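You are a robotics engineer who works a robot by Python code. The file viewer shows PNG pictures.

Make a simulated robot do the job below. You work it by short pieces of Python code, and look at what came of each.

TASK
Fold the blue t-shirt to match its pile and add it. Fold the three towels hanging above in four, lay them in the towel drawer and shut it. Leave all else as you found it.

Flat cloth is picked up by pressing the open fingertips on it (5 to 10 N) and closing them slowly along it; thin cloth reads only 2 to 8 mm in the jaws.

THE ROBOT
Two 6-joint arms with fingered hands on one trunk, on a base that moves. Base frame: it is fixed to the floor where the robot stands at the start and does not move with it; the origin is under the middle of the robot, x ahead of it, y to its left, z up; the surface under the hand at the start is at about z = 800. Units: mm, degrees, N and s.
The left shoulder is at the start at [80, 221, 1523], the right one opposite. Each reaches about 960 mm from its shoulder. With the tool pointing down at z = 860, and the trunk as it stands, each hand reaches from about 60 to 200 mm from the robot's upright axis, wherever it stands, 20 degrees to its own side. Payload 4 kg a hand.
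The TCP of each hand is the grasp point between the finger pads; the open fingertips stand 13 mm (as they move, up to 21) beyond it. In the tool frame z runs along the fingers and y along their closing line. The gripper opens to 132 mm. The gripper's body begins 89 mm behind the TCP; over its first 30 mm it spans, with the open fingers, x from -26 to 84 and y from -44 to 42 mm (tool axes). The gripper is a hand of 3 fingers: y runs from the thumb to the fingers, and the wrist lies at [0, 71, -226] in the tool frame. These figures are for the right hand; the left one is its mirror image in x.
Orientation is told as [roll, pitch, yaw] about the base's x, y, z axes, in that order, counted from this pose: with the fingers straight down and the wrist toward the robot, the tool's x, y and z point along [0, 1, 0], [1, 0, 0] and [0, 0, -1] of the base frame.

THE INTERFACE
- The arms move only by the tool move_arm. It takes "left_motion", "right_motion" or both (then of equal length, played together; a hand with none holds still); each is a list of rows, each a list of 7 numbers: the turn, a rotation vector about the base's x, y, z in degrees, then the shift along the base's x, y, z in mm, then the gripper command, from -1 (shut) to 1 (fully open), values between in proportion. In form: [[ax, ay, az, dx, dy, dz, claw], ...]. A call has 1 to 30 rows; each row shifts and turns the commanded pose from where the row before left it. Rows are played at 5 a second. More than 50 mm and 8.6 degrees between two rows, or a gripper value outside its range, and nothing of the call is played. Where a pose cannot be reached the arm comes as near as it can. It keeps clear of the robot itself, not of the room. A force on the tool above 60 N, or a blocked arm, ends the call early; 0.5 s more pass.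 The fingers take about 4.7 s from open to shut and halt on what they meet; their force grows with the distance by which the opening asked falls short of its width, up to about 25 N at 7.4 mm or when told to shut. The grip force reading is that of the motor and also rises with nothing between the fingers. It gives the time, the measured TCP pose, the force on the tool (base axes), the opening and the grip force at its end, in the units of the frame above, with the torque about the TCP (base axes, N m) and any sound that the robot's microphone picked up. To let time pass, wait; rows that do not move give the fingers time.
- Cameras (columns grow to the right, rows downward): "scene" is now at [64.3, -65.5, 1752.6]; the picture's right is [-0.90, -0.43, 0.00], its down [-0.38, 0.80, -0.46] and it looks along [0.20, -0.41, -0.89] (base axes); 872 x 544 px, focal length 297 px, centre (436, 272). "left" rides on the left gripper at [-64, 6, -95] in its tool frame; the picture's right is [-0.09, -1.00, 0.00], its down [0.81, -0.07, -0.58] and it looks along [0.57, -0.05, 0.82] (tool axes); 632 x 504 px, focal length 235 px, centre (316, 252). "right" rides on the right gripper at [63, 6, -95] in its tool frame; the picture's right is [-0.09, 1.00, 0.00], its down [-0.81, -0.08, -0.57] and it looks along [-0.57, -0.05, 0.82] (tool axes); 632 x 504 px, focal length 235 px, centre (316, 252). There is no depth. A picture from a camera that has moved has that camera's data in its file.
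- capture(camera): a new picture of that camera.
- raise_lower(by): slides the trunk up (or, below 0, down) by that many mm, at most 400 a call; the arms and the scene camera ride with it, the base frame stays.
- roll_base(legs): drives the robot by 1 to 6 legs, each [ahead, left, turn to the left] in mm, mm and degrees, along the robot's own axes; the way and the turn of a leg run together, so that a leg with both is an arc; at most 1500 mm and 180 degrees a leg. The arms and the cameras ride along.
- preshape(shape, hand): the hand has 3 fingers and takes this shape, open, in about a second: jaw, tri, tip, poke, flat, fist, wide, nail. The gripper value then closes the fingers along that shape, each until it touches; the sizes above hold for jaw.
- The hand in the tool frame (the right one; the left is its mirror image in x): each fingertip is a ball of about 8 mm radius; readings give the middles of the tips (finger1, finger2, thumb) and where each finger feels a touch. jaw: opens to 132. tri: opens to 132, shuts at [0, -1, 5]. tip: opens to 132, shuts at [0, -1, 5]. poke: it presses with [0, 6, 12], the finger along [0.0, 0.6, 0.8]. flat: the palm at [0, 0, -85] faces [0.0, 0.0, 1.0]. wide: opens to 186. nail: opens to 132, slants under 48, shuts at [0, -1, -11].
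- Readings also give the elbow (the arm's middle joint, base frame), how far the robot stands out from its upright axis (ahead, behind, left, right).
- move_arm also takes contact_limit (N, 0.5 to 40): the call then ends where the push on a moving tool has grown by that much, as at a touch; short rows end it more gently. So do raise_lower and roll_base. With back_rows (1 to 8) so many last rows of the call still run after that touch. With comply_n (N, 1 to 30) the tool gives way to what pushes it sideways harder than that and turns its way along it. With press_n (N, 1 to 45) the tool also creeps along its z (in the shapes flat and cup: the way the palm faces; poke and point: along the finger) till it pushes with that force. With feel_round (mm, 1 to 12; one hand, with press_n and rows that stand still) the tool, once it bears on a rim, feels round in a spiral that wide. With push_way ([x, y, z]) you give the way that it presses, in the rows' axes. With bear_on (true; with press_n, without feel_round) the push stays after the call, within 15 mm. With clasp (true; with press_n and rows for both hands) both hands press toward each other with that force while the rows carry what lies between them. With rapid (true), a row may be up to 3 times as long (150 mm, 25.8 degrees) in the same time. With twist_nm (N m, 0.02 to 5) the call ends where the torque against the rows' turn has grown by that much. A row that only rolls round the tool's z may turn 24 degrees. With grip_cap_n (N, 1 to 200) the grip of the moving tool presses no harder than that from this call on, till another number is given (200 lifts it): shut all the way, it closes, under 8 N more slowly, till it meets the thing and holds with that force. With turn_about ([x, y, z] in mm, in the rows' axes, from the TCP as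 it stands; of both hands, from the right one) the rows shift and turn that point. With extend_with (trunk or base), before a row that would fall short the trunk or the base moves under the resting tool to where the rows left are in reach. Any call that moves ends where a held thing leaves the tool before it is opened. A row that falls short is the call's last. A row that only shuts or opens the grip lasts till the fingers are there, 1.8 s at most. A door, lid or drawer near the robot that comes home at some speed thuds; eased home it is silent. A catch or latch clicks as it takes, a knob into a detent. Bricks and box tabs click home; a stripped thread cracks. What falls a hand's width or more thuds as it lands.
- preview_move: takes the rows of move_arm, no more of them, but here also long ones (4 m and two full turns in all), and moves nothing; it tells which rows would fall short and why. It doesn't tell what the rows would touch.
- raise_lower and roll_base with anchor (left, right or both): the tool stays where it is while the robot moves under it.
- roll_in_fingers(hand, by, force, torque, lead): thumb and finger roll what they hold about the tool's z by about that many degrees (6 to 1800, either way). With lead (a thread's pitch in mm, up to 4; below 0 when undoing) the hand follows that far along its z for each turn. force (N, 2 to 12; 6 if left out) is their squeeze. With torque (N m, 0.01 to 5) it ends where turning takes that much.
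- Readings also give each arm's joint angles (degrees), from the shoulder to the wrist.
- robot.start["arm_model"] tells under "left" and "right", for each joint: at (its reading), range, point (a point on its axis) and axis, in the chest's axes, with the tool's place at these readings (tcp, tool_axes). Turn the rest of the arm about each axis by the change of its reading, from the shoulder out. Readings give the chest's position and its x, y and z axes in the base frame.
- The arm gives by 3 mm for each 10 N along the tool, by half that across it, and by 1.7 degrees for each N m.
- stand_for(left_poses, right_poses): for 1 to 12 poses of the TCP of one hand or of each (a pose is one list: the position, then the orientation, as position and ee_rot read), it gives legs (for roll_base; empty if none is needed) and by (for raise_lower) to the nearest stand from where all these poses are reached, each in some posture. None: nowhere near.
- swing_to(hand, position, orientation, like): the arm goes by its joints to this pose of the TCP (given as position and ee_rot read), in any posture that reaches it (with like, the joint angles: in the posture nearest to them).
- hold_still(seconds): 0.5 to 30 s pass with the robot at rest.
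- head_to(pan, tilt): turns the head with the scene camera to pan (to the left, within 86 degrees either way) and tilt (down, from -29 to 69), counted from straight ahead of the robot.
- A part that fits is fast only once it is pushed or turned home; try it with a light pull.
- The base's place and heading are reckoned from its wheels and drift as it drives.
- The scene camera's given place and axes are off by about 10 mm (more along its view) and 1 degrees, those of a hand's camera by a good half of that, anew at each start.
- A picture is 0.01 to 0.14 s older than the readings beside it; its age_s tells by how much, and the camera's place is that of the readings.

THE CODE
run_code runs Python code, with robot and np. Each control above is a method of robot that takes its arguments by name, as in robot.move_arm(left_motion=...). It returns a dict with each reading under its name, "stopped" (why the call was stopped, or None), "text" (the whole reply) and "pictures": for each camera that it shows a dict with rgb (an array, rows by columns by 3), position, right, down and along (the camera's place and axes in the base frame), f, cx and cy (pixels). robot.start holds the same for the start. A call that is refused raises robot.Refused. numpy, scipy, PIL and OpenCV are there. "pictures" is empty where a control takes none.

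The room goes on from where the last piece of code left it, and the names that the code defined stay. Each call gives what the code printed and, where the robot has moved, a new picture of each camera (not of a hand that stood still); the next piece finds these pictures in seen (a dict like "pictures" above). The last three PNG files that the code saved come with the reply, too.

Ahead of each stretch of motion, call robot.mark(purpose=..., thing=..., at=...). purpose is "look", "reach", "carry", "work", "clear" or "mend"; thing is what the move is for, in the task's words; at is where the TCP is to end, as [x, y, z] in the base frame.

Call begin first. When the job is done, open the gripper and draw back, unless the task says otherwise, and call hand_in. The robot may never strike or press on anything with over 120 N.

Request:
begin()

```text
The code runs in /workdir/runs/start0.
time_s: 0.0
left_position: [490.8, -4.2, 871.2]
left_ee_rot: [0.0, 0.0, 0.0]
left_contact_force: [0.0, 0.0, 0.0]
left_moment: [0.0, 0.0, 0.0]
left_opening: 132.0
left_grip_force: 0.1
left_shape: jaw
left_fingertips: [[-12.3, 73.6, 4.9], [12.2, 74.1, 5.6], [0.0, -74.5, 4.3]]
left_joint angles: [-25.0, 26.5, 0.0, 51.9, 17.4, -114.5, 27.1]
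left_elbow: [263.0, 136.1, 1204.0]
right_position: [365.0, -433.5, 824.2]
right_ee_rot: [0.0, 0.1, 0.1]
right_contact_force: [0.0, 0.0, 0.0]
right_moment: [0.0, 0.0, 0.0]
right_opening: 132.0
right_grip_force: 0.0
right_shape: jaw
right_fingertips: [[11.2, 74.0, 4.8], [-11.1, 74.5, 4.7], [-0.1, -74.7, 3.8]]
right_joint angles: [30.9, 7.1, 0.0, 71.6, -21.1, -113.0, -33.2]
right_elbow: [152.0, -264.0, 1155.0]
trunk travel left (down, up): [-775.0, 65.0]
robot x, y, heading: [-0.1, 2.5, 0.1]
stands out: [630.0, 290.0, 310.0, 490.0]
chest position: [3.5, -1.6, 1522.5]
chest axes: [[1.0, 0.0, -0.0023], [0.0, 1.0, 0.0011], [0.0023, -0.0011, 1.0]]
head pan, tilt: [-64.5, 62.7]
at 0 s; pictures: scene, right, left
```

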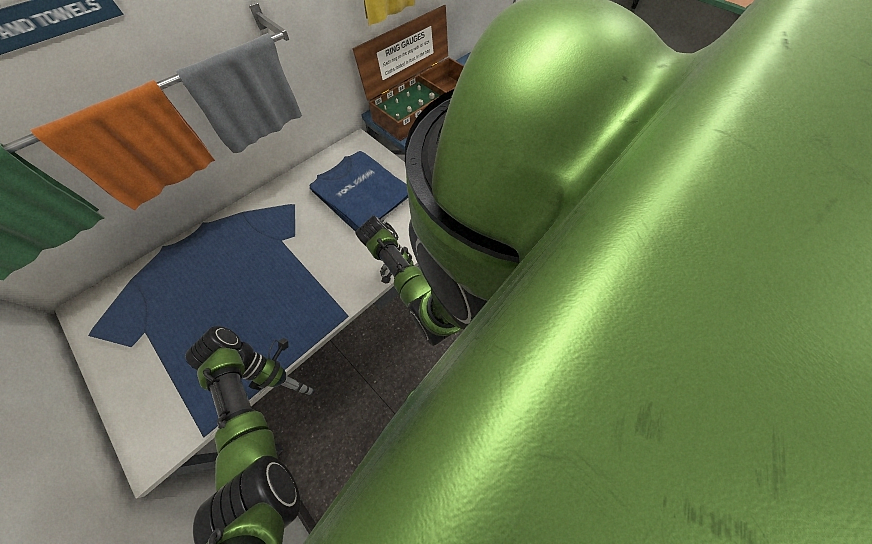

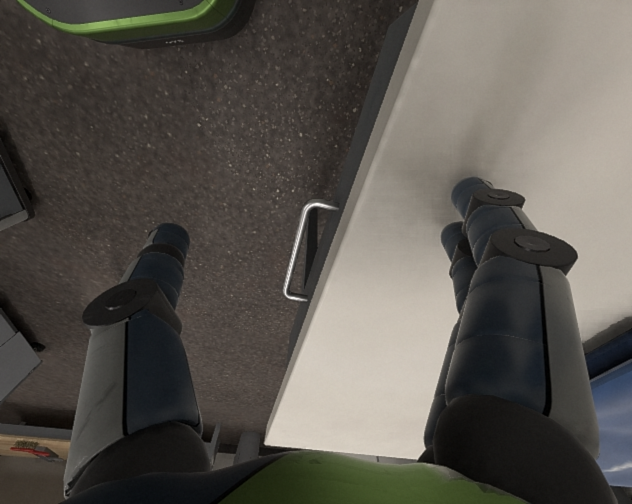

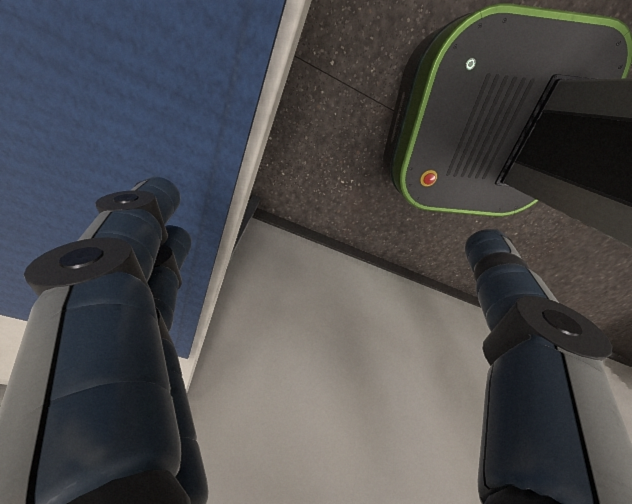

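```python
import numpy as np, json
from PIL import Image
print(robot.start.keys())
print(robot.start['arm_model'])
for k,v in robot.start['pictures'].items():
    print(k,{a:b for a,b in v.items() if a!='rgb'})
robot.mark(purpose="look",thing="blue t-shirt",at=[490,-4,871])
r=robot.head_to(pan=-10,tilt=48)
print(r['text'])
```

```text
dict_keys(['stopped', 'text', 'time_s', 'left_position', 'left_ee_rot', 'left_contact_force', 'left_moment', 'left_opening', 'left_grip_force', 'left_shape', 'left_fingertips', 'left_joint angles', 'left_elbow', 'right_position', 'right_ee_rot', 'right_contact_force', 'right_moment', 'right_opening', 'right_grip_force', 'right_shape', 'right_fingertips', 'right_joint angles', 'right_elbow', 'trunk travel left (down, up)', 'robot x, y, heading', 'stands out', 'chest position', 'chest axes', 'head pan, tilt', 'pictures', 'arm_model'])
{'left': {'at': [-25.05, 26.54, 0.0, 51.86, 17.38, -114.51, 27.05], 'range': [[-107.0, 107.0], [-66.0, 124.0], [0.0, 0.0], [2.0, 147.0], [-164.0, 164.0], [-115.0, 115.0], [-172.0, 172.0]], 'point': [[76.3, 222.6, 103.7], [76.5, 222.5, 0.1], [122.3, 201.1, -100.4], [259.8, 136.8, -317.9], [350.1, 94.6, -376.9], [556.6, -1.9, -423.1], [511.8, -2.0, -476.9]], 'axis': [[-0.0023, 0.0011, 1.0], [-0.4234, -0.906, 0.0], [0.0, 0.0, 0.0], [-0.4234, -0.906, 0.0], [-0.8879, 0.4149, 0.1987], [-0.3503, -0.8897, 0.2928], [0.6398, 0.001, 0.7686]], 'slides': [False, False, False, False, False, False, False], 'tcp': [486.8, -2.3, -649.0], 'tool_axes': [[0.0008, 1.0, -0.002], [1.0, -0.0008, 0.0039], [0.0039, -0.002, -1.0]]}, 'right': {'at': [30.89, 7.1, 0.0, 71.64, -21.05, -112.97, -33.22], 'range': [[-107.0, 107.0], [-66.0, 124.0], [0.0, 0.0], [2.0, 147.0], [-164.0, 164.0], [-115.0, 115.0], [-172.0, 172.0]], 'point': [[76.3, -219.1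, 104.2], [76.5, -219.2, 0.5], [88.7, -226.5, -111.1], [149.5, -262.7, -366.7], [235.3, -314.1, -425.0], [431.2, -431.3, -469.8], [386.4, -431.4, -523.6]], 'axis': [[0.0023, -0.0011, -1.0], [-0.5134, -0.8581, -0.0003], [0.0, 0.0, 0.0], [-0.5134, -0.8581, -0.0003], [0.8421, -0.5038, -0.1927], [-0.4198, -0.8365, 0.3522], [-0.6403, -0.002, -0.7681]], 'slides': [False, False, False, False, False, False, False], 'tcp': [361.2, -431.7, -695.6], 'tool_axes': [[-0.0011, 1.0, -0.0017], [1.0, 0.0011, 0.0032], [0.0032, -0.0017, -1.0]]}}
scene {'position': array([  64.3,  -65.5, 1752.6]), 'right': array([-0.9029, -0.4298,  0.0016]), 'down': array([-0.3829,  0.8026, -0.4575]), 'along': array([ 0.1953, -0.4137, -0.8892]), 'f': 297.1, 'cx': 436.0, 'cy': 272.0, 'age_s': 0.049}
right {'position': array([ 370.4, -369.6,  919.2]), 'right': array([ 0.9957, -0.0926, -0.0014]), 'down': array([-0.0749, -0.8148,  0.5749]), 'along': array([-0.0543, -0.5723, -0.8182]), 'f': 234.9, 'cx': 316.0, 'cy': 252.0, 'age_s': 0.029}
left {'position': array([497. , -68.2, 965.1]), 'right': array([-9.959e-01, -9.100e-02,  9.000e-04]), 'down': array([-0.074 ,  0.8146,  0.5752]), 'along': array([-0.053 ,  0.5727, -0.8181]), 'f': 234.9, 'cx': 316.0, 'cy': 252.0, 'age_s': 0.039}
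time_s: 1.6
left_position: [490.5, -4.7, 871.4]
left_ee_rot: [0.1, 0.1, 0.0]
left_contact_force: [-0.1, 0.6, -0.4]
left_moment: [-0.1, 0.0, 0.02]
left_opening: 132.0
left_grip_force: 0.1
left_shape: jaw
left_fingertips: [[-12.3, 73.6, 4.9], [12.2, 74.1, 5.6], [0.0, -74.5, 4.3]]
left_joint angles: [-25.1, 26.6, 0.0, 51.8, 17.4, -114.6, 27.2]
left_elbow: [263.0, 135.0, 1204.0]
right_position: [364.7, -433.5, 824.2]
right_ee_rot: [0.1, 0.1, 0.1]
right_contact_force: [-0.2, 0.0, -0.4]
right_moment: [0.0, -0.03, 0.01]
right_opening: 132.0
right_grip_force: 0.0
right_shape: jaw
right_fingertips: [[11.2, 74.0, 4.8], [-11.1, 74.5, 4.7], [-0.1, -74.7, 3.8]]
right_joint angles: [30.9, 7.1, 0.0, 71.6, -21.1, -113.0, -33.3]
right_elbow: [152.0, -264.0, 1155.0]
trunk travel left (down, up): [-775.0, 65.0]
robot x, y, heading: [-0.1, 2.5, 0.1]
stands out: [630.0, 290.0, 310.0, 490.0]
chest position: [3.5, -1.6, 1522.5]
chest axes: [[1.0, 0.0, -0.0023], [0.0, 1.0, 0.0011], [0.0023, -0.0011, 1.0]]
head pan, tilt: [-10.0, 48.0]
at 2 s; pictures: scene
```

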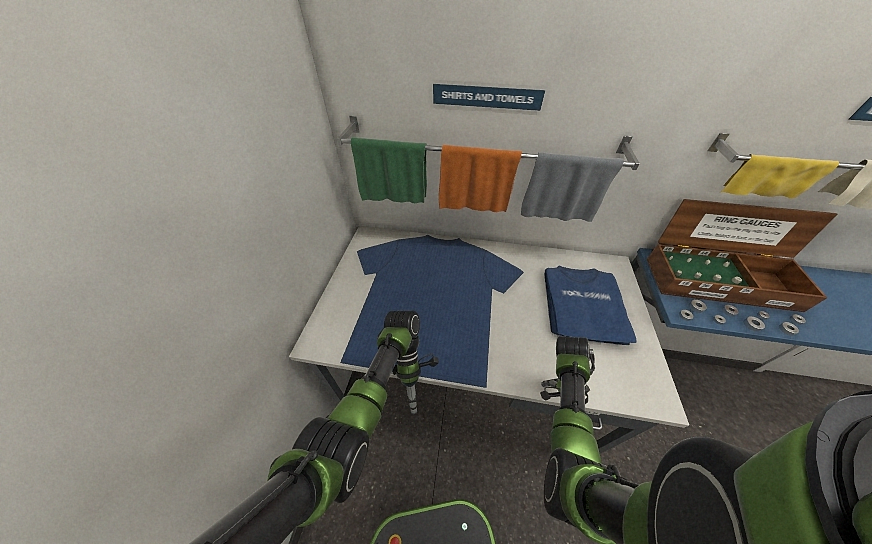

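```python
import cv2
def ray(p,u,v):
    d=np.array(p['along'])+np.array(p['right'])*(u-p['cx'])/p['f']+np.array(p['down'])*(v-p['cy'])/p['f']
    return np.array(p['position'],float),d/np.linalg.norm(d)
def onz(p,u,v,z):
    o,d=ray(p,u,v); return o+d*(z-o[2])/d[2]
def proj(p,X):
    d=np.array(X,float)-np.array(p['position'])
    zz=d@np.array(p['along'])
    return np.array([p['cx']+p['f']*(d@np.array(p['right']))/zz,p['cy']+p['f']*(d@np.array(p['down']))/zz])
def tri(obs):
    A=np.zeros((3,3));b=np.zeros(3)
    rs=[]
    for p,u,v in obs:
        o,d=ray(p,u,v);M=np.eye(3)-np.outer(d,d);A+=M;b+=M@o;rs.append((o,M))
    X=np.linalg.solve(A,b)
    return X,[float(np.linalg.norm(M@(X-o))) for o,M in rs]
def crop(p,x0,y0,x1,y1,s=4,name='crop.png',grid=True,gain=1.0):
    im=p['rgb'][y0:y1,x0:x1]
    im=np.clip(im.astype(float)*gain,0,255).astype(np.uint8)
    im=cv2.resize(im,None,fx=s,fy=s,interpolation=cv2.INTER_CUBIC).copy()
    if grid:
        st=20 if s>=4 else 50
        for x in range((x0//st+1)*st,x1,st):
            X=int((x-x0+0.5)*s); cv2.line(im,(X,0),(X,8),(255,255,0),1); cv2.putText(im,str(x),(X-12,20),0,0.4,(255,0,0),1)
        for y in range((y0//st+1)*st,y1,st):
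            Y=int((y-y0+0.5)*s); cv2.line(im,(0,Y),(8,Y),(255,255,0),1); cv2.putText(im,str(y),(10,Y+4),0,0.4,(255,0,0),1)
    Image.fromarray(im).save(name)
S1=seen['scene']; S0=robot.start['pictures']['scene']
print({a:b for a,b in S1.items() if a!='rgb'})
crop(S1,280,210,700,440,3,'a.png')
crop(S1,520,245,660,360,8,'b.png',gain=1.5)
crop(S1,330,100,660,240,4,'c.png')
for n,(u,v) in dict(FL=(289,356),FR=(688,426),BR=(629,257),BL=(358,228)).items():
    print(n,onz(S1,u,v,800).round())
```

```text
{'position': array([ 121.6,  -17.4, 1772.9]), 'right': array([-1.737e-01, -9.848e-01, -7.000e-04]), 'down': array([-0.7339,  0.1299, -0.6668]), 'along': array([ 0.6567, -0.1154, -0.7453]), 'f': 297.1, 'cx': 436.0, 'cy': 272.0, 'age_s': 0.041}
FL [679. 408. 800.]
FR [ 237. -805.  800.]
BR [  915. -1058.   800.]
BL [1342.  169.  800.]
at 2 s; pictures: a.png, b.png, c.png
```

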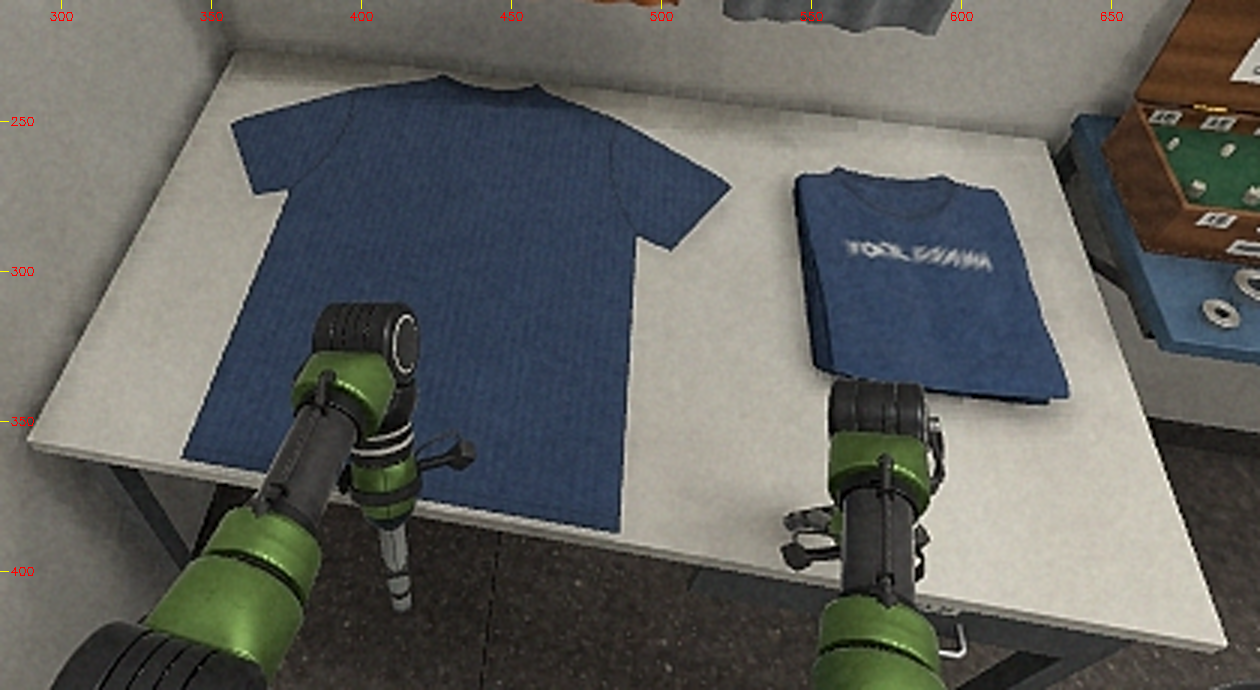

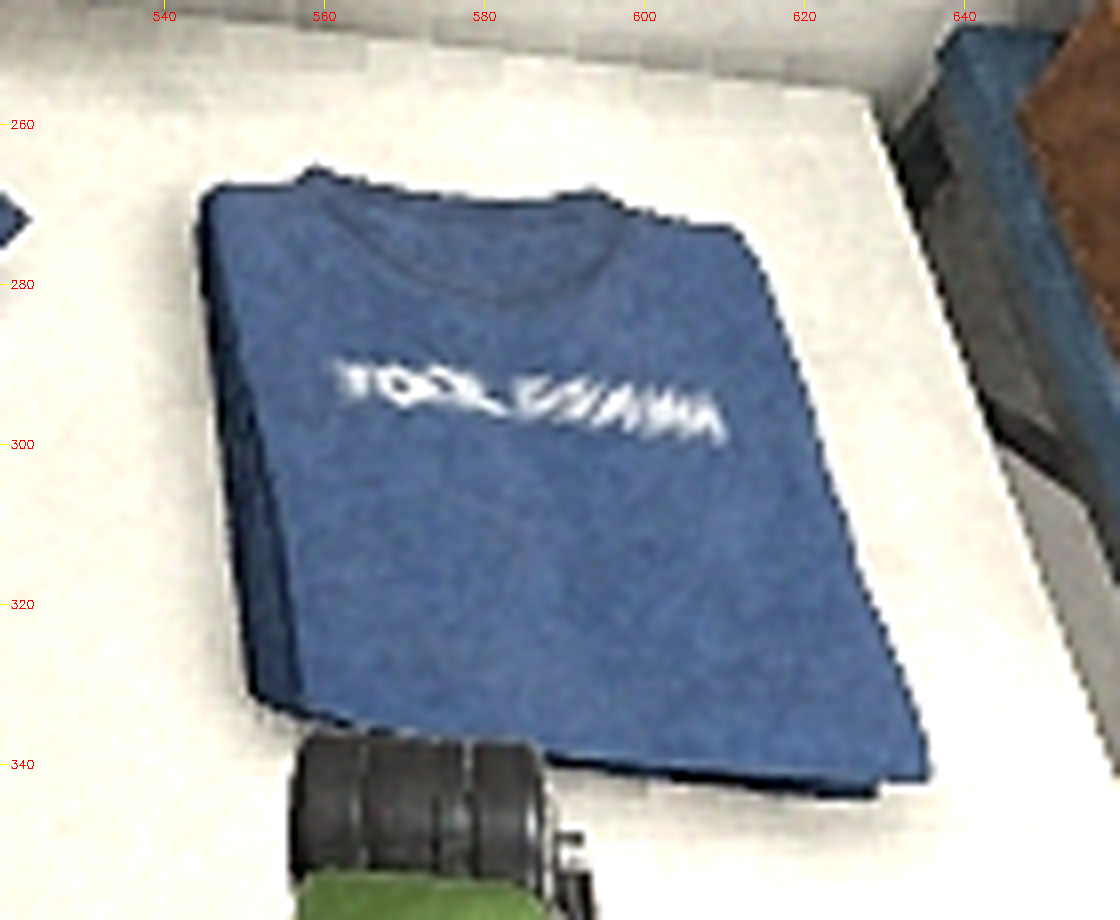

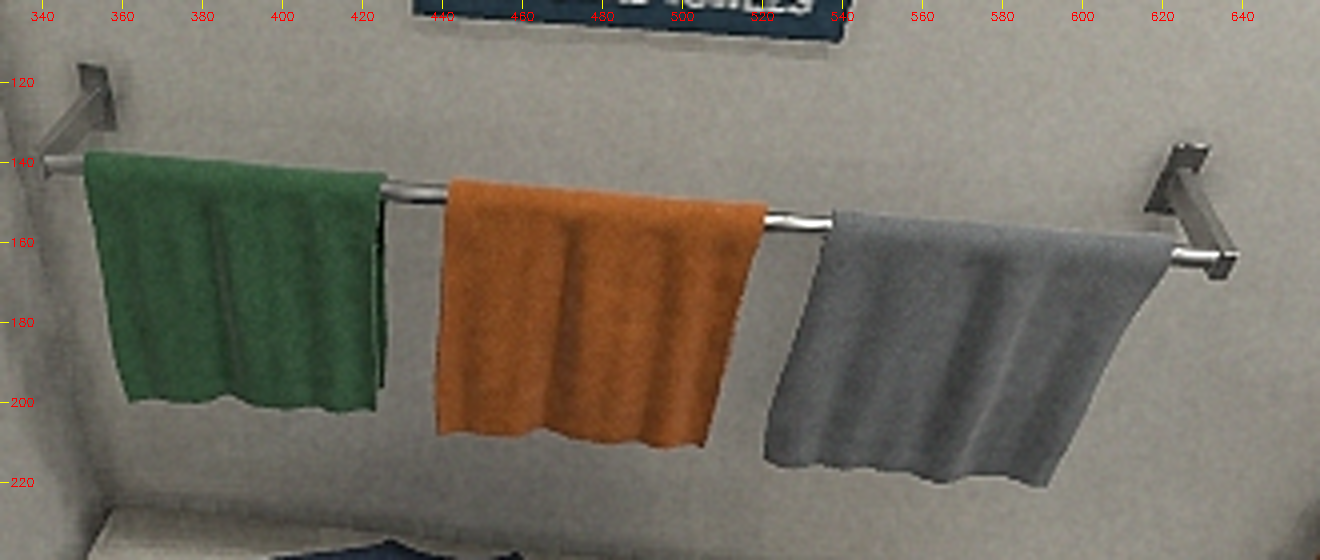

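```python
TH=np.radians(-20.0)
def setframe(th):
    global TH,EU,EV,RT
    TH=th; EU=np.array([np.cos(TH),np.sin(TH),0]); EV=np.array([-np.sin(TH),np.cos(TH),0]); RT=np.stack([EU,EV,[0,0,1]],1)
setframe(TH)
def T2B(p): return RT@np.array(p,float)
def B2T(p): return RT.T@np.array(p,float)
def topview(p,z=800,u0=450,u1=1260,v0=-720,v1=660,s=1.0,name='top.png',gain=1.3,marks=(),step=100):
    W=int((v1-v0)*s);H=int((u1-u0)*s)
    vv,uu=np.meshgrid(v1-(np.arange(W)+.5)/s,u1-(np.arange(H)+.5)/s)
    X=uu[...,None]*EU+vv[...,None]*EV+np.array([0,0,z])-np.array(p['position'])
    zz=X@np.array(p['along']); zz=np.where(zz>1,zz,1e-6)
    mx=p['cx']+p['f']*(X@np.array(p['right']))/zz; my=p['cy']+p['f']*(X@np.array(p['down']))/zz
    im=cv2.remap(p['rgb'],(mx-.5).astype(np.float32),(my-.5).astype(np.float32),cv2.INTER_CUBIC)
    raw=im.copy()
    im=np.clip(im.astype(float)*gain,0,255).astype(np.uint8); ov=im.copy()
    for u in range(int(np.ceil(u0/step))*step,int(u1),step):
        y=int((u1-u)*s); cv2.line(ov,(0,y),(W,y),(255,255,0),1); cv2.putText(im,str(u),(2,y-2),0,0.45,(255,0,0),1); cv2.putText(ov,str(u),(2,y-2),0,0.45,(255,0,0),1)
    for v in range(int(np.ceil(v0/step))*step,int(v1),step):
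        x=int((v1-v)*s); cv2.line(ov,(x,0),(x,H),(255,255,0),1); cv2.putText(im,str(v),(x+2,12),0,0.45,(255,0,0),1); cv2.putText(ov,str(v),(x+2,12),0,0.45,(255,0,0),1)
    im=cv2.addWeighted(im,0.7,ov,0.3,0)
    for m in marks: cv2.circle(im,(int((v1-m[1])*s),int((u1-m[0])*s)),4,(255,0,0),1)
    if name: Image.fromarray(im).save(name)
    return raw
_=topview(S1,name='a.png'); _=topview(S0,name='b.png')
pts={'pileBL':((545.5,267.5),(310,185)),'pileBR':((613,273),(361,151)),'slvR':((523,272),(295,204)),'slvR2':((503,292.5),(295,237)),'hemR':((486.3,387),(348,317)),'hemL':((340.5,362.5),(203,436)),'FL':((289,356),(137,498)),'slvL':((357,251),(88,335))}
for n,(a,b) in pts.items():
    X,e=tri([(S1,*a),(S0,*b)]); print(n,B2T(X).round(),np.round(e,1),B2T(onz(S1,*a,800)).round(),B2T(onz(S0,*b,800)).round())
```

```text
pileBL [ 978. -263.  913.] [2.1 2.1] [1088. -299.  800.] [1101. -294.  800.]
pileBR [ 958. -495.  945.] [1.1 1.1] [1106. -587.  800.] [1113. -576.  800.]
slvR [ 922. -171.  930.] [1.8 1.8] [1043. -200.  800.] [1057. -193.  800.]
slvR2 [809. -97. 925.] [1.4 1.4] [ 913. -116.  800.] [ 918. -105.  800.]
hemR [438. -54. 976.] [1.5 1.5] [510. -72. 800.] [517. -56. 800.]
hemL [436. 353. 981.] [1.2 1.2] [507. 429. 800.] [520. 445. 800.]
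FL [448. 538. 929.] [0.6 0.6] [499. 616. 800.] [505. 629. 800.]
slvL [871. 464. 982.] [0.7 0.7] [1043.  565.  800.] [1059.  582.  800.]
at 2 s; pictures: a.png, b.png
```

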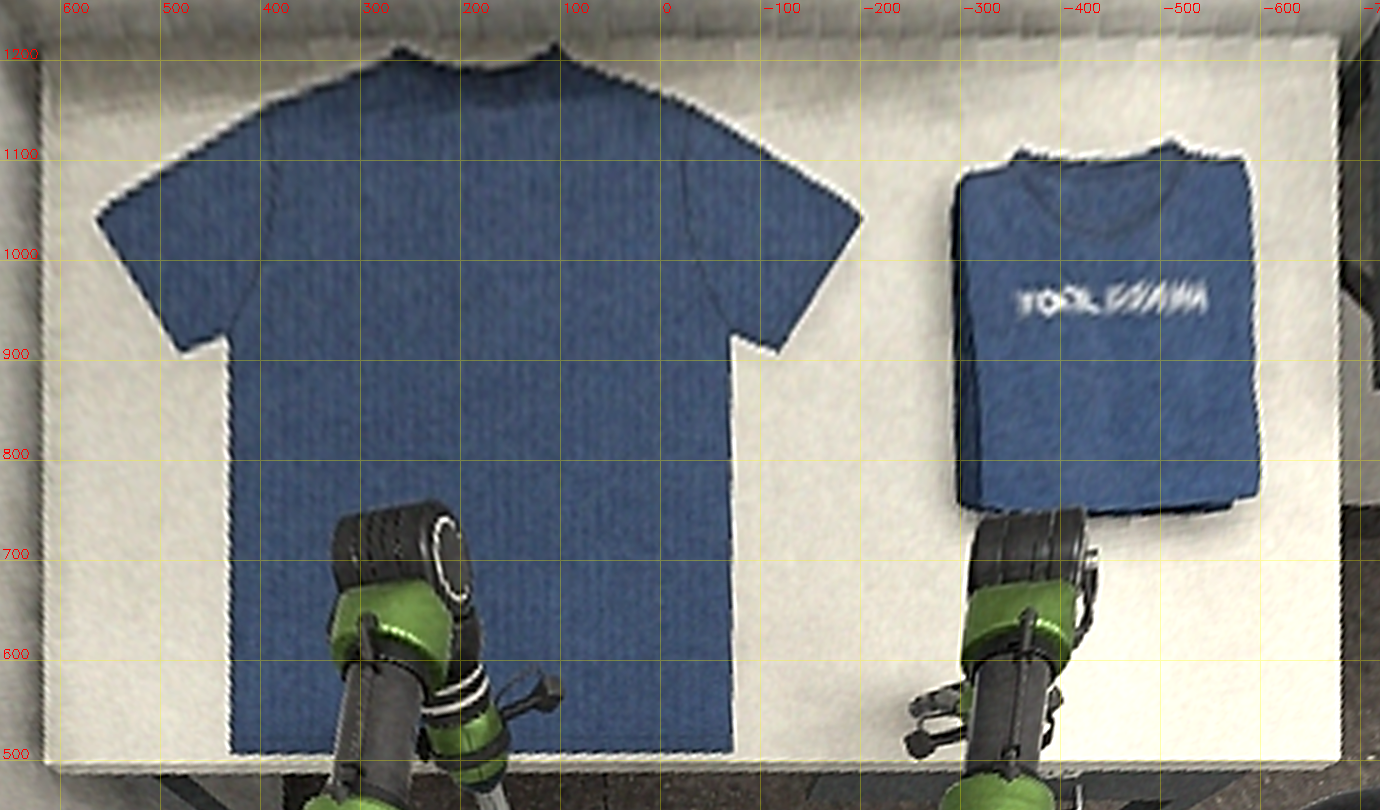

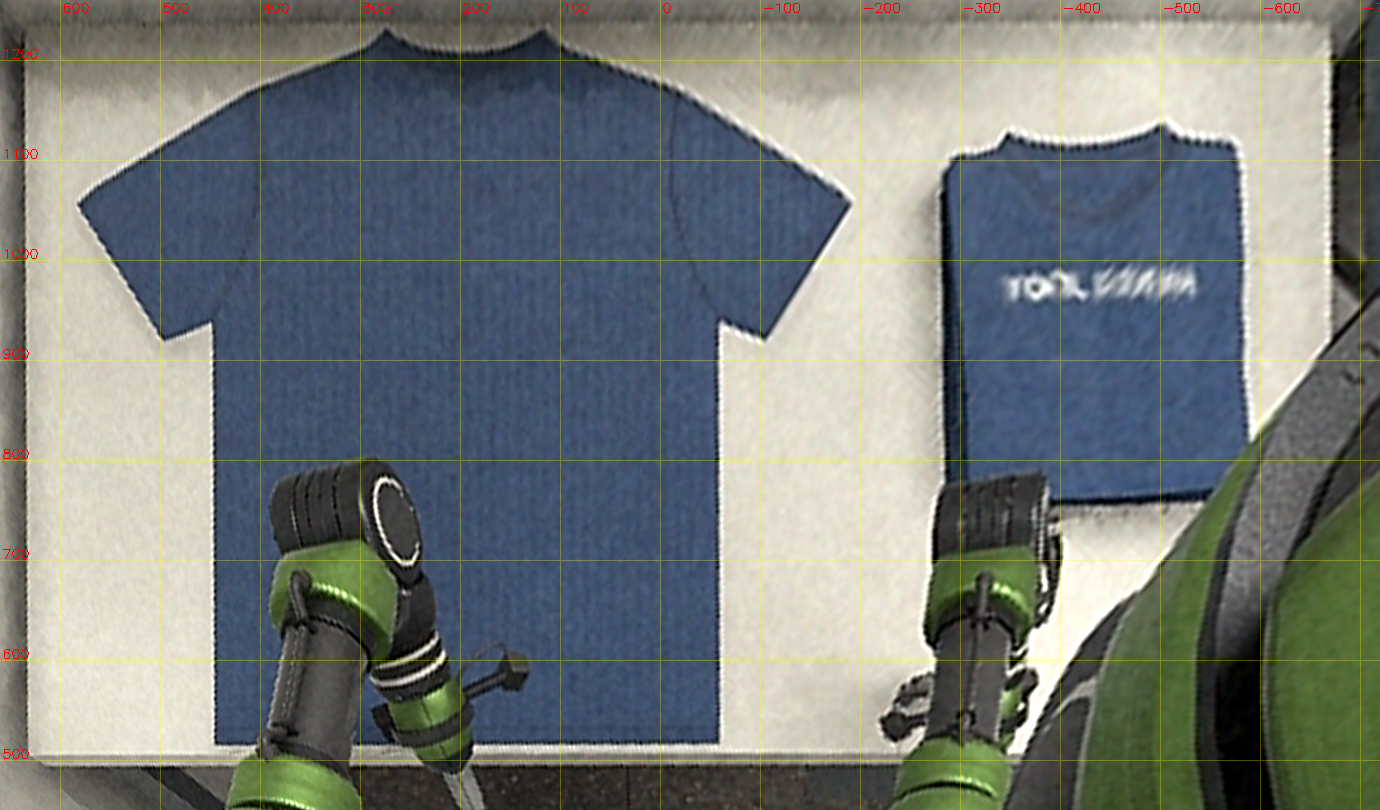

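```python
L0=robot.start['pictures']['left'];R0=robot.start['pictures']['right']
print('left wall base',[B2T(onz(L0,*q,0)).round() for q in [(258,207),(478,297)]])
print('table edge L',[B2T(onz(L0,*q,800)).round() for q in [(300,0),(250,150),(192,380)]], 'hem',[B2T(onz(L0,*q,800)).round() for q in [(285,0),(240,160),(187,358)]])
print('table edge R',[B2T(onz(R0,*q,800)).round() for q in [(434,0),(350,205),(267,445)]])
for z in (150,200,250,300): print(z,'base',[onz(L0,*q,z).round() for q in [(400,150),(425,210),(500,10),(440,40)]], [onz(S1,*q,z).round() for q in [(436,503),(375,535),(495,535)]])
def onU(p,u,v,U):
    o,d=ray(p,u,v);o=B2T(o);d=B2T(d); return o+d*(U-o[0])/d[0]
print('bracket wall',[onU(S1,*q,1225).round() for q in [(353,123),(627,144)]])
for U in (1080,1100,1120,1140): print(U,[onU(S1,*q,U).round() for q in [(341,140),(635,165),(351,138),(426,143),(361,200),(423,202),(442,145),(521,151),(439,208),(505,211),(538,153),(623,158),(521,215),(591,221)]])
crop(R0,230,120,430,380,4,'a.png',gain=1.5)
crop(S1,500,370,720,480,6,'b.png',gain=1.8)
crop(S1,270,330,520,544,5,'c.png',gain=1.8)
```

```text
left wall base [array([537., 608.,   0.]), array([-787.,  608.,    0.])]
table edge L [array([512.,  78., 800.]), array([515., 155., 800.]), array([504., 481., 800.])] hem [array([519.,  81., 800.]), array([519., 164., 800.]), array([518., 427., 800.])]
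table edge R [array([ 508., -186.,  800.]), array([ 506., -267.,  800.]), array([ 514., -655.,  800.])]
150 base [array([209.,  74., 150.]), array([ 53., 273., 150.]), array([  59., -263.,  150.]), array([ 185., -197.,  150.])] [array([232., -36., 150.]), array([173., 228., 150.]), array([  88., -256.,  150.])]
200 base [array([227.,  65., 200.]), array([ 80., 252., 200.]), array([  86., -252.,  200.]), array([ 204., -189.,  200.])] [array([229., -35., 200.]), array([172., 220., 200.]), array([  89., -248.,  200.])]
250 base [array([244.,  57., 250.]), array([107., 231., 250.]), array([ 113., -240.,  250.]), array([ 223., -181.,  250.])] [array([225., -35., 250.]), array([170., 213., 250.]), array([  90., -241.,  250.])]
300 base [array([262.,  48., 300.]), array([134., 210., 300.]), array([ 140., -228.,  300.]), array([ 242., -173.,  300.])] [array([222., -34., 300.]), array([169., 205., 300.]), array([  91., -234.,  300.])]
bracket wall [array([1225.,  541., 1308.]), array([1225., -445., 1306.])]
1080 [array([1080.,  531., 1308.]), array([1080., -435., 1305.]), array([1080.,  492., 1318.]), array([1080.,  228., 1322.]), array([1080.,  506., 1065.]), array([1080.,  247., 1086.]), array([1080.,  174., 1319.]), array([1080.,  -83., 1320.]), array([1080.,  183., 1066.]), array([1080.,  -72., 1084.]), array([1080., -137., 1318.]), array([1080., -391., 1324.]), array([1080., -134., 1073.]), array([1080., -388., 1079.])]
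1100 [array([1100.,  541., 1299.]), array([1100., -444., 1295.]), array([1100.,  502., 1309.]), array([1100.,  233., 1312.]), array([1100.,  516., 1050.]), array([1100.,  251., 1072.]), array([1100.,  178., 1310.]), array([1100.,  -85., 1311.]), array([1100.,  186., 1051.]), array([1100.,  -74., 1069.]), array([1100., -140., 1309.]), array([1100., -400., 1315.]), array([1100., -138., 1059.]), array([1100., -396., 1065.])]
1120 [array([1120.,  552., 1289.]), array([1120., -454., 1286.]), array([1120.,  511., 1299.]), array([1120.,  237., 1303.]), array([1120.,  526., 1035.]), array([1120.,  256., 1057.]), array([1120.,  181., 1300.]), array([1120.,  -87., 1302.]), array([1120.,  189., 1036.]), array([1120.,  -76., 1055.]), array([1120., -143., 1299.]), array([1120., -408., 1305.]), array([1120., -141., 1044.]), array([1120., -405., 1050.])]
1140 [array([1140.,  562., 1279.]), array([1140., -463., 1276.]), array([1140.,  521., 1290.]), array([1140.,  241., 1293.]), array([1140.,  536., 1020.]), array([1140.,  261., 1043.]), array([1140.,  184., 1291.]), array([1140.,  -89., 1292.]), array([1140.,  193., 1021.]), array([1140.,  -78., 1041.]), array([1140., -147., 1290.]), array([1140., -417., 1296.]), array([1140., -144., 1029.]), array([1140., -413., 1036.])]
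at 2 s; pictures: a.png, b.png, c.png
```

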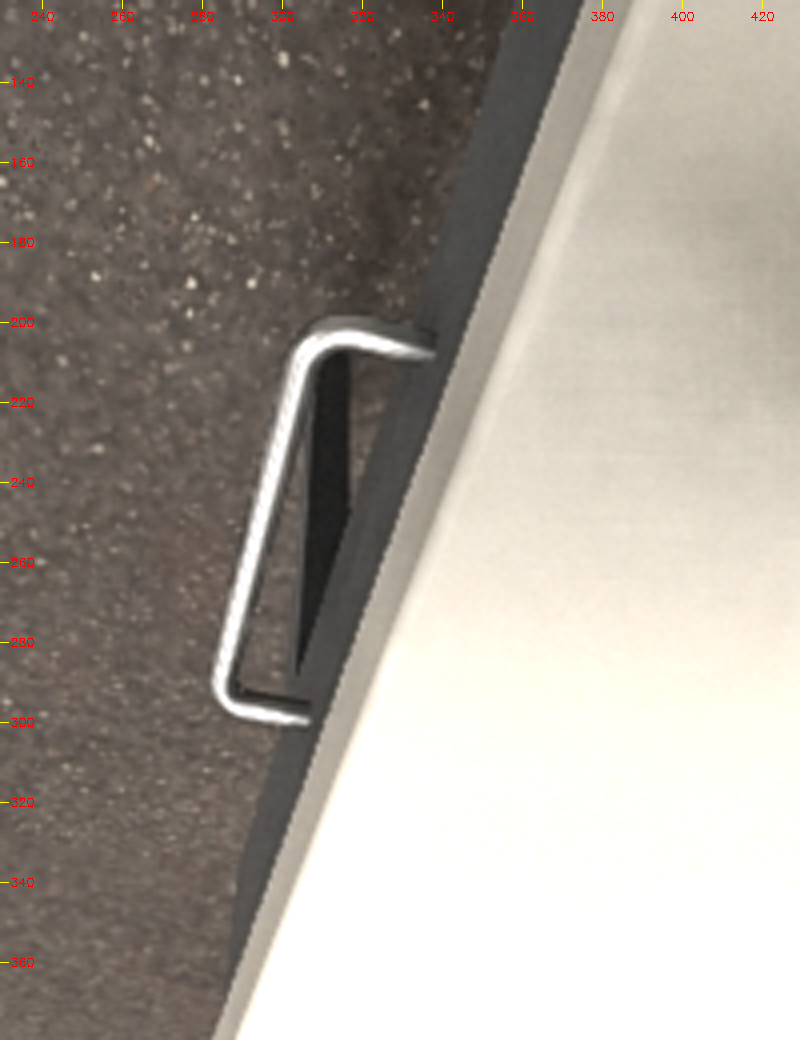

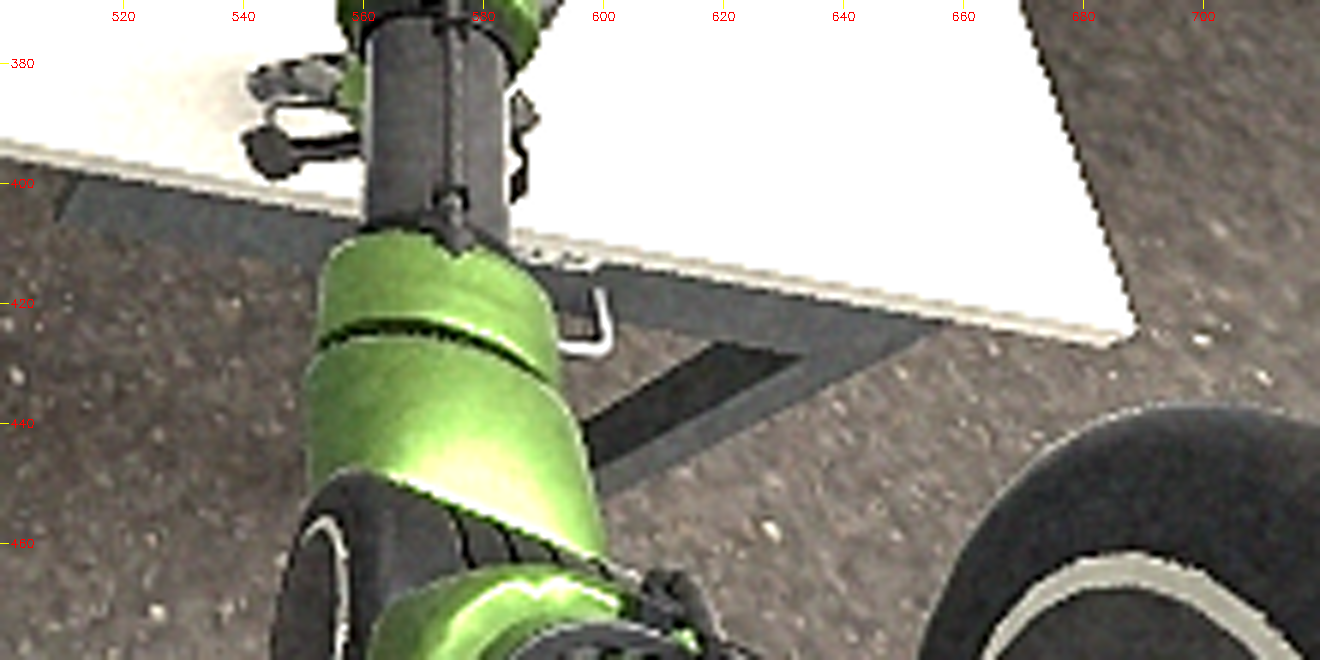

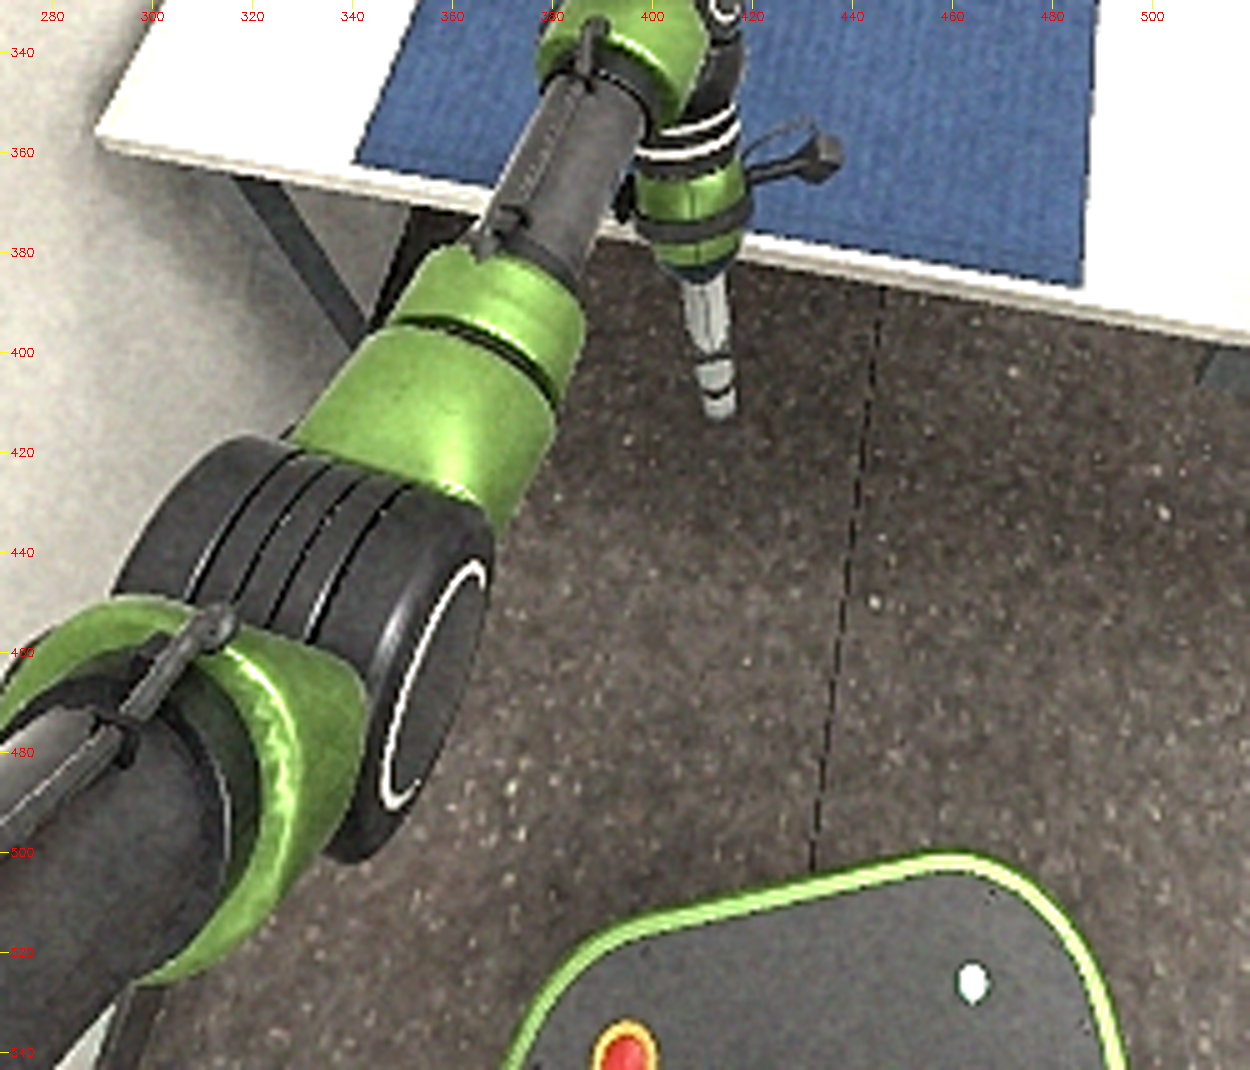

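```python
from scipy.spatial.transform import Rotation as Rot
from scipy.optimize import least_squares
AM=robot.start['arm_model']
R0T=np.array([[0,1,0],[1,0,0],[0,0,-1]],float).T  # columns: tool axes in base
def rpy2R(rpy): return Rot.from_euler('xyz',rpy,degrees=True).as_matrix()@R0T
def R2rpy(R): return Rot.from_matrix(R@R0T.T).as_euler('xyz',degrees=True)
JI=[0,1,3,4,5,6]
def rod(a,t):
    K=np.array([[0,-a[2],a[1]],[a[2],0,-a[0]],[-a[1],a[0],0]]);return np.eye(3)+np.sin(t)*K+(1-np.cos(t))*K@K
_M={h:dict(ax=[np.array(AM[h]['axis'][i])/np.linalg.norm(AM[h]['axis'][i]) for i in JI],pt=[np.array(AM[h]['point'][i]) for i in JI],at=np.array(AM[h]['at'])[JI],rg=np.array(AM[h]['range'])[JI],tcp=np.array(AM[h]['tcp']),R=np.array(AM[h]['tool_axes']).T) for h in AM}
def fk(h,q,full=False):
    m=_M[h];R=np.eye(3);t=np.zeros(3);P=[];A=[]
    for i in range(6):
        P.append(R@m['pt'][i]+t);A.append(R@m['ax'][i])
        Ri=rod(m['ax'][i],np.radians(q[i]-m['at'][i]));ti=m['pt'][i]-Ri@m['pt'][i]
        t=R@ti+t;R=R@Ri
    if full: return R@m['tcp']+t,R@m['R'],np.array(P),np.array(A)
    return R@m['tcp']+t,R@m['R']
def ik1(h,p,R,q0,it=60):
    m=_M[h];q=np.array(q0,float)
    for k in range(it):
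        pp,RR,P,A=fk(h,q,True)
        e=np.r_[p-pp,200*Rot.from_matrix(R@RR.T).as_rotvec()]
        if np.linalg.norm(e)<0.2:break
        J=np.r_[np.cross(A,pp-P).T,200*A.T]
        dq=np.degrees(J.T@np.linalg.solve(J@J.T+100*np.eye(6),e))
        dq*=min(1,25/np.abs(dq).max())
        q=np.clip(q+dq,m['rg'][:,0],m['rg'][:,1])
    return q,np.linalg.norm(e)
def ikall(h,p,R):
    out=[]
    az=np.degrees(np.arctan2(p[1]-_M[h]['pt'][1][1],p[0]-76))*(1 if h=='left' else -1)
    for j5 in (-120,-45,45,120):
        for j6 in (-60,60):
            for j7 in (-110,0,110):
                q,e=ik1(h,p,R,[az,30,60,j5,j6,j7],40)
                if e<1 and not any(np.abs(q-o).max()<5 for o in out): out.append(q)
    return out
def margin(h,q):
    rg=_M[h]['rg'];return min((q-rg[:,0]).min(),(rg[:,1]-q).min())
# table-frame tool orientation: yaw about z, then lean (fingers point toward +U by fwd, toward +V by side)
def TR(yaw,fwd=0,side=0): return Rot.from_rotvec(np.radians([side,-fwd,0])).as_matrix()@rpy2R([0,0,yaw])
np.set_printoptions(suppress=True,precision=1,linewidth=170)
for h in AM:
    p,R,P,A=fk(h,np.zeros(6),True);print(h,p,'\n',R.round(2),'\n',P,'\n',A.round(2))
# stand: robot at (U,V), chest height zc, facing +U
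def test(h,p,R,st):
    return ikall(h,np.array(p,float)-np.array(st),R)
for st in [(300,180,1350)]:
  for h,p in [('left',(1020,520,810)),('left',(1020,110,810)),('right',(545,405,810)),('right',(545,225,810))]:
    for yaw in (0,-45,-90,-135,180,135,90,45):
        print(st,h,p,yaw,[q.round() for q in test(h,p,TR(yaw),st)])
```

```text
left [ 169.4  221.4 -935. ] 
 [[-0.   0.8  0.6]
 [ 1.   0.  -0. ]
 [-0.   0.6 -0.8]] 
 [[  76.3  222.6  103.7]
 [  76.5  222.5    0.1]
 [ 115.3  222.  -374.8]
 [  77.6  221.9 -484.3]
 [  78.1  221.7 -716.9]
 [  78.2  221.6 -786.9]] 
 [[-0.  0.  1.]
 [ 0. -1.  0.]
 [ 0. -1.  0.]
 [-0.  0.  1.]
 [ 0. -1.  0.]
 [-0.  0.  1.]]
right [ 169.6 -220.2 -934.5] 
 [[ 0.   0.8  0.6]
 [ 1.   0.  -0. ]
 [-0.   0.6 -0.8]] 
 [[  76.3 -219.1  104.2]
 [  76.5 -219.2    0.5]
 [ 115.3 -219.6 -374.4]
 [  77.7 -219.8 -483.9]
 [  78.3 -220.  -716.5]
 [  78.4 -220.  -786.5]] 
 [[ 0. -0. -1.]
 [-0. -1.  0.]
 [-0. -1.  0.]
 [ 0. -0. -1.]
 [-0. -1.  0.]
 [ 0. -0. -1.]]
(300, 180, 1350) left (1020, 520, 810) 0 []
(300, 180, 1350) left (1020, 520, 810) -45 []
(300, 180, 1350) left (1020, 520, 810) -90 [array([  4.,  53.,  23., -41., -77., -84.]), array([  4.,  53.,  23., 139.,  77.,  96.])]
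(300, 180, 1350) left (1020, 520, 810) -135 [array([   7.,   37.,   53.,  -28.,  -60., -134.]), array([  7.,  37.,  53., 152.,  60.,  46.])]
(300, 180, 1350) left (1020, 520, 810) 180 [array([ 12.,  34.,  58.,   9., -53., 165.])]
(300, 180, 1350) left (1020, 520, 810) 135 [array([  16.,   42.,   45., -143.,   69.,  -69.]), array([ 16.,  42.,  45.,  37., -69., 111.])]
(300, 180, 1350) left (1020, 520, 810) 90 []
(300, 180, 1350) left (1020, 520, 810) 45 []
(300, 180, 1350) left (1020, 110, 810) 0 []
(300, 180, 1350) left (1020, 110, 810) -45 []
(300, 180, 1350) left (1020, 110, 810) -90 []
(300, 180, 1350) left (1020, 110, 810) -135 []
(300, 180, 1350) left (1020, 110, 810) 180 [array([ -27.,   51.,   26.,  -25.,  -44., -140.]), array([-27.,  51.,  26., 155.,  44.,  40.])]
(300, 180, 1350) left (1020, 110, 810) 135 [array([ -22.,   50.,   28., -159.,   43.,  -34.]), array([-22.,  50.,  28.,  21., -43., 146.])]
(300, 180, 1350) left (1020, 110, 810) 90 []
(300, 180, 1350) left (1020, 110, 810) 45 []
(300, 180, 1350) right (545, 405, 810) 0 []
(300, 180, 1350) right (545, 405, 810) -45 [array([-61.,  11.,  93.,  38., -91., 111.]), array([ -61.,   11.,   93., -142.,   91.,  -69.])]
(300, 180, 1350) right (545, 405, 810) -90 [array([ -66.,    5.,  101., -164.,   69.,  -25.]), array([-66.,   5., 101.,  16., -69., 155.])]
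(300, 180, 1350) right (545, 405, 810) -135 [array([ -73.,    5.,  100.,  -19.,  -70., -151.]), array([-73.,   5., 100., 161.,  70.,  29.])]
(300, 180, 1350) right (545, 405, 810) 180 [array([ -78.,   12.,   92.,  -39.,  -93., -108.]), array([-78.,  12.,  92., 141.,  93.,  72.])]
(300, 180, 1350) right (545, 405, 810) 135 []
(300, 180, 1350) right (545, 405, 810) 90 []
(300, 180, 1350) right (545, 405, 810) 45 []
(300, 180, 1350) right (545, 225, 810) 0 []
(300, 180, 1350) right (545, 225, 810) -45 [array([ -45.,  -11.,  117.,   41., -103.,  100.]), array([ -45.,  -11.,  117., -139.,  103.,  -80.])]
(300, 180, 1350) right (545, 225, 810) -90 [array([ -49.,  -19.,  124., -154.,   74.,  -41.]), array([-49., -19., 124.,  26., -74., 139.])]
(300, 180, 1350) right (545, 225, 810) -135 [array([ -61.,  -21.,  125.,  -11.,  -66., -163.])]
(300, 180, 1350) right (545, 225, 810) 180 [array([ -70.,  -15.,  121.,  -37.,  -90., -115.]), array([-70., -15., 121., 143.,  90.,  65.])]
(300, 180, 1350) right (545, 225, 810) 135 []
(300, 180, 1350) right (545, 225, 810) 90 []
(300, 180, 1350) right (545, 225, 810) 45 []
at 2 s; pictures: none, as the robot has not moved
```

```python
def Rz(a): return rod(np.array([0,0,1.]),np.radians(a))
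def tochest(st,p,R):
    Rh=Rz(st[2]); return Rh.T@(np.array(p,float)-np.array([st[0],st[1],st[3]])),Rh.T@R
def links(h,q,st):
    p,R,P,A=fk(h,q,True);Rh=Rz(st[2]);o=np.array([st[0],st[1],st[3]])
    f=lambda x:Rh@x+o
    cam=p+R@np.array([(-1 if h=='left' else 1)*66,6,-100])
    palm=p+R@np.array([0,0,-125])
    return [(f(P[1]),f(P[2]),62),(f(P[2]),f(P[3]),58),(f(P[3]),f(P[4]),45),(f(P[4]),f(P[5]),48),(f(P[5]),f(palm),42),(f(palm),f(p),32),(f(palm),f(cam),22)]
def samp(L,n=7):
    return np.array([np.r_[a+(b-a)*t,r] for a,b,r in L for t in np.linspace(0,1,n)])
def armgap(La,Lb):
    A=samp(La);B=samp(Lb)
    return (np.linalg.norm(A[:,None,:3]-B[None,:,:3],axis=2)-A[:,None,3]-B[None,:,3]).min()
TOWU=1070;TOWZ=1065
def roomgap(L):
    A=samp(L)
    wall=(618-A[:,1]-A[:,3]).min()
    dz=np.maximum(np.maximum(TOWZ-A[:,2],A[:,2]-1320),0);du=np.maximum(TOWU-A[:,0],0)
    tow=(np.hypot(dz,du)-A[:,3]).min()
    B=samp(L[:5]);tab=(np.hypot(np.maximum(B[:,2]-800,0),np.maximum(505-B[:,0],0))-B[:,3]).min()
    return np.array([wall,tow,tab])
def track(h,poses,st,q0):
    qs=[];q=np.array(q0,float);es=[]
    for p,R in poses:
        q,e=ik1(h,*tochest(st,p,R),q);qs.append(q);es.append(e)
    return np.array(qs),np.array(es)
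def evalstand(st,PL,PR,qL,qR):
    a,ea=track('left',PL,st,qL);b,eb=track('right',PR,st,qR)
    g=min(armgap(links('left',x,st),links('right',y,st)) for x,y in zip(a,b))
    rg=np.min([roomgap(links('left',x,st)) for x in a]+[roomgap(links('right',x,st)) for x in b],0)
    return dict(err=max(ea.max(),eb.max()),mL=min(margin('left',x) for x in a),mR=min(margin('right',x) for x in b),gap=g,room=rg,a=a,b=b)
PL=[(p,TR(90)) for p in [(535,400,812),(535,400,812),(535,315,895),(535,230,815),(535,230,815)]]
PR=[((1025,515,812),TR(-90,5)),((1025,400,925),TR(-90,25)),((1025,315,1000),TR(-90,35)),((1025,230,925),TR(-90,25)),((1025,115,815),TR(-90,5))]
for U in (280,320,360):
  for V in (180,230):
    for hd in (15,25,35):
      for zc in (1300,1380):
        st=(U,V,hd,zc);r=evalstand(st,PL,PR,[-20,0,90,30,-80,110],[-10,40,50,30,-70,110])
        if r['err']<1: print(st,round(r['mL']),round(r['mR']),round(r['gap']),r['room'].round(),r['a'][0].round(),r['b'][0].round())
```

```text
(280, 230, 35, 1300) 2 13 46 [61. 13. 95.] [ -32.   -7.  122.   44. -111.  105.] [  2.  46.  44.  33. -67. 114.]
(320, 230, 25, 1300) 4 14 65 [61. 13. 95.] [ -23.  -19.  133.   43. -109.  105.] [-11.  48.  41.  32. -64. 116.]
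(320, 230, 35, 1300) 2 10 48 [61. 13. 86.] [ -32.  -13.  128.   43. -111.  105.] [ -0.  38.  59.  31. -71. 120.]
(320, 230, 35, 1380) 14 20 56 [61. 13. 95.] [ -32.  -15.  117.   41. -100.   95.] [ -0.  41.  41.  35. -58. 111.]
(360, 180, 35, 1380) 8 22 94 [61. 13. 95.] [ -20.  -21.  120.   41. -107.   85.] [ -6.  41.  41.  33. -55. 117.]
(360, 230, 25, 1300) 0 12 69 [49. 13. 84.] [ -23.  -26.  138.   42. -108.  103.] [-13.  40.  56.  30. -68. 122.]
(360, 230, 25, 1380) 10 21 77 [38. 13. 95.] [-23. -28. 126.  40. -97.  93.] [-13.  43.  37.  35. -55. 112.]
(360, 230, 35, 1300) 4 8 51 [61. 13. 75.] [ -32.  -19.  133.   43. -110.  103.] [ -2.  32.  69.  29. -74. 124.]
(360, 230, 35, 1380) 15 18 58 [61. 13. 95.] [ -32.  -22.  121.   41. -100.   94.] [ -2.  33.  55.  32. -62. 117.]
at 2 s; pictures: none, as the robot has not moved
```

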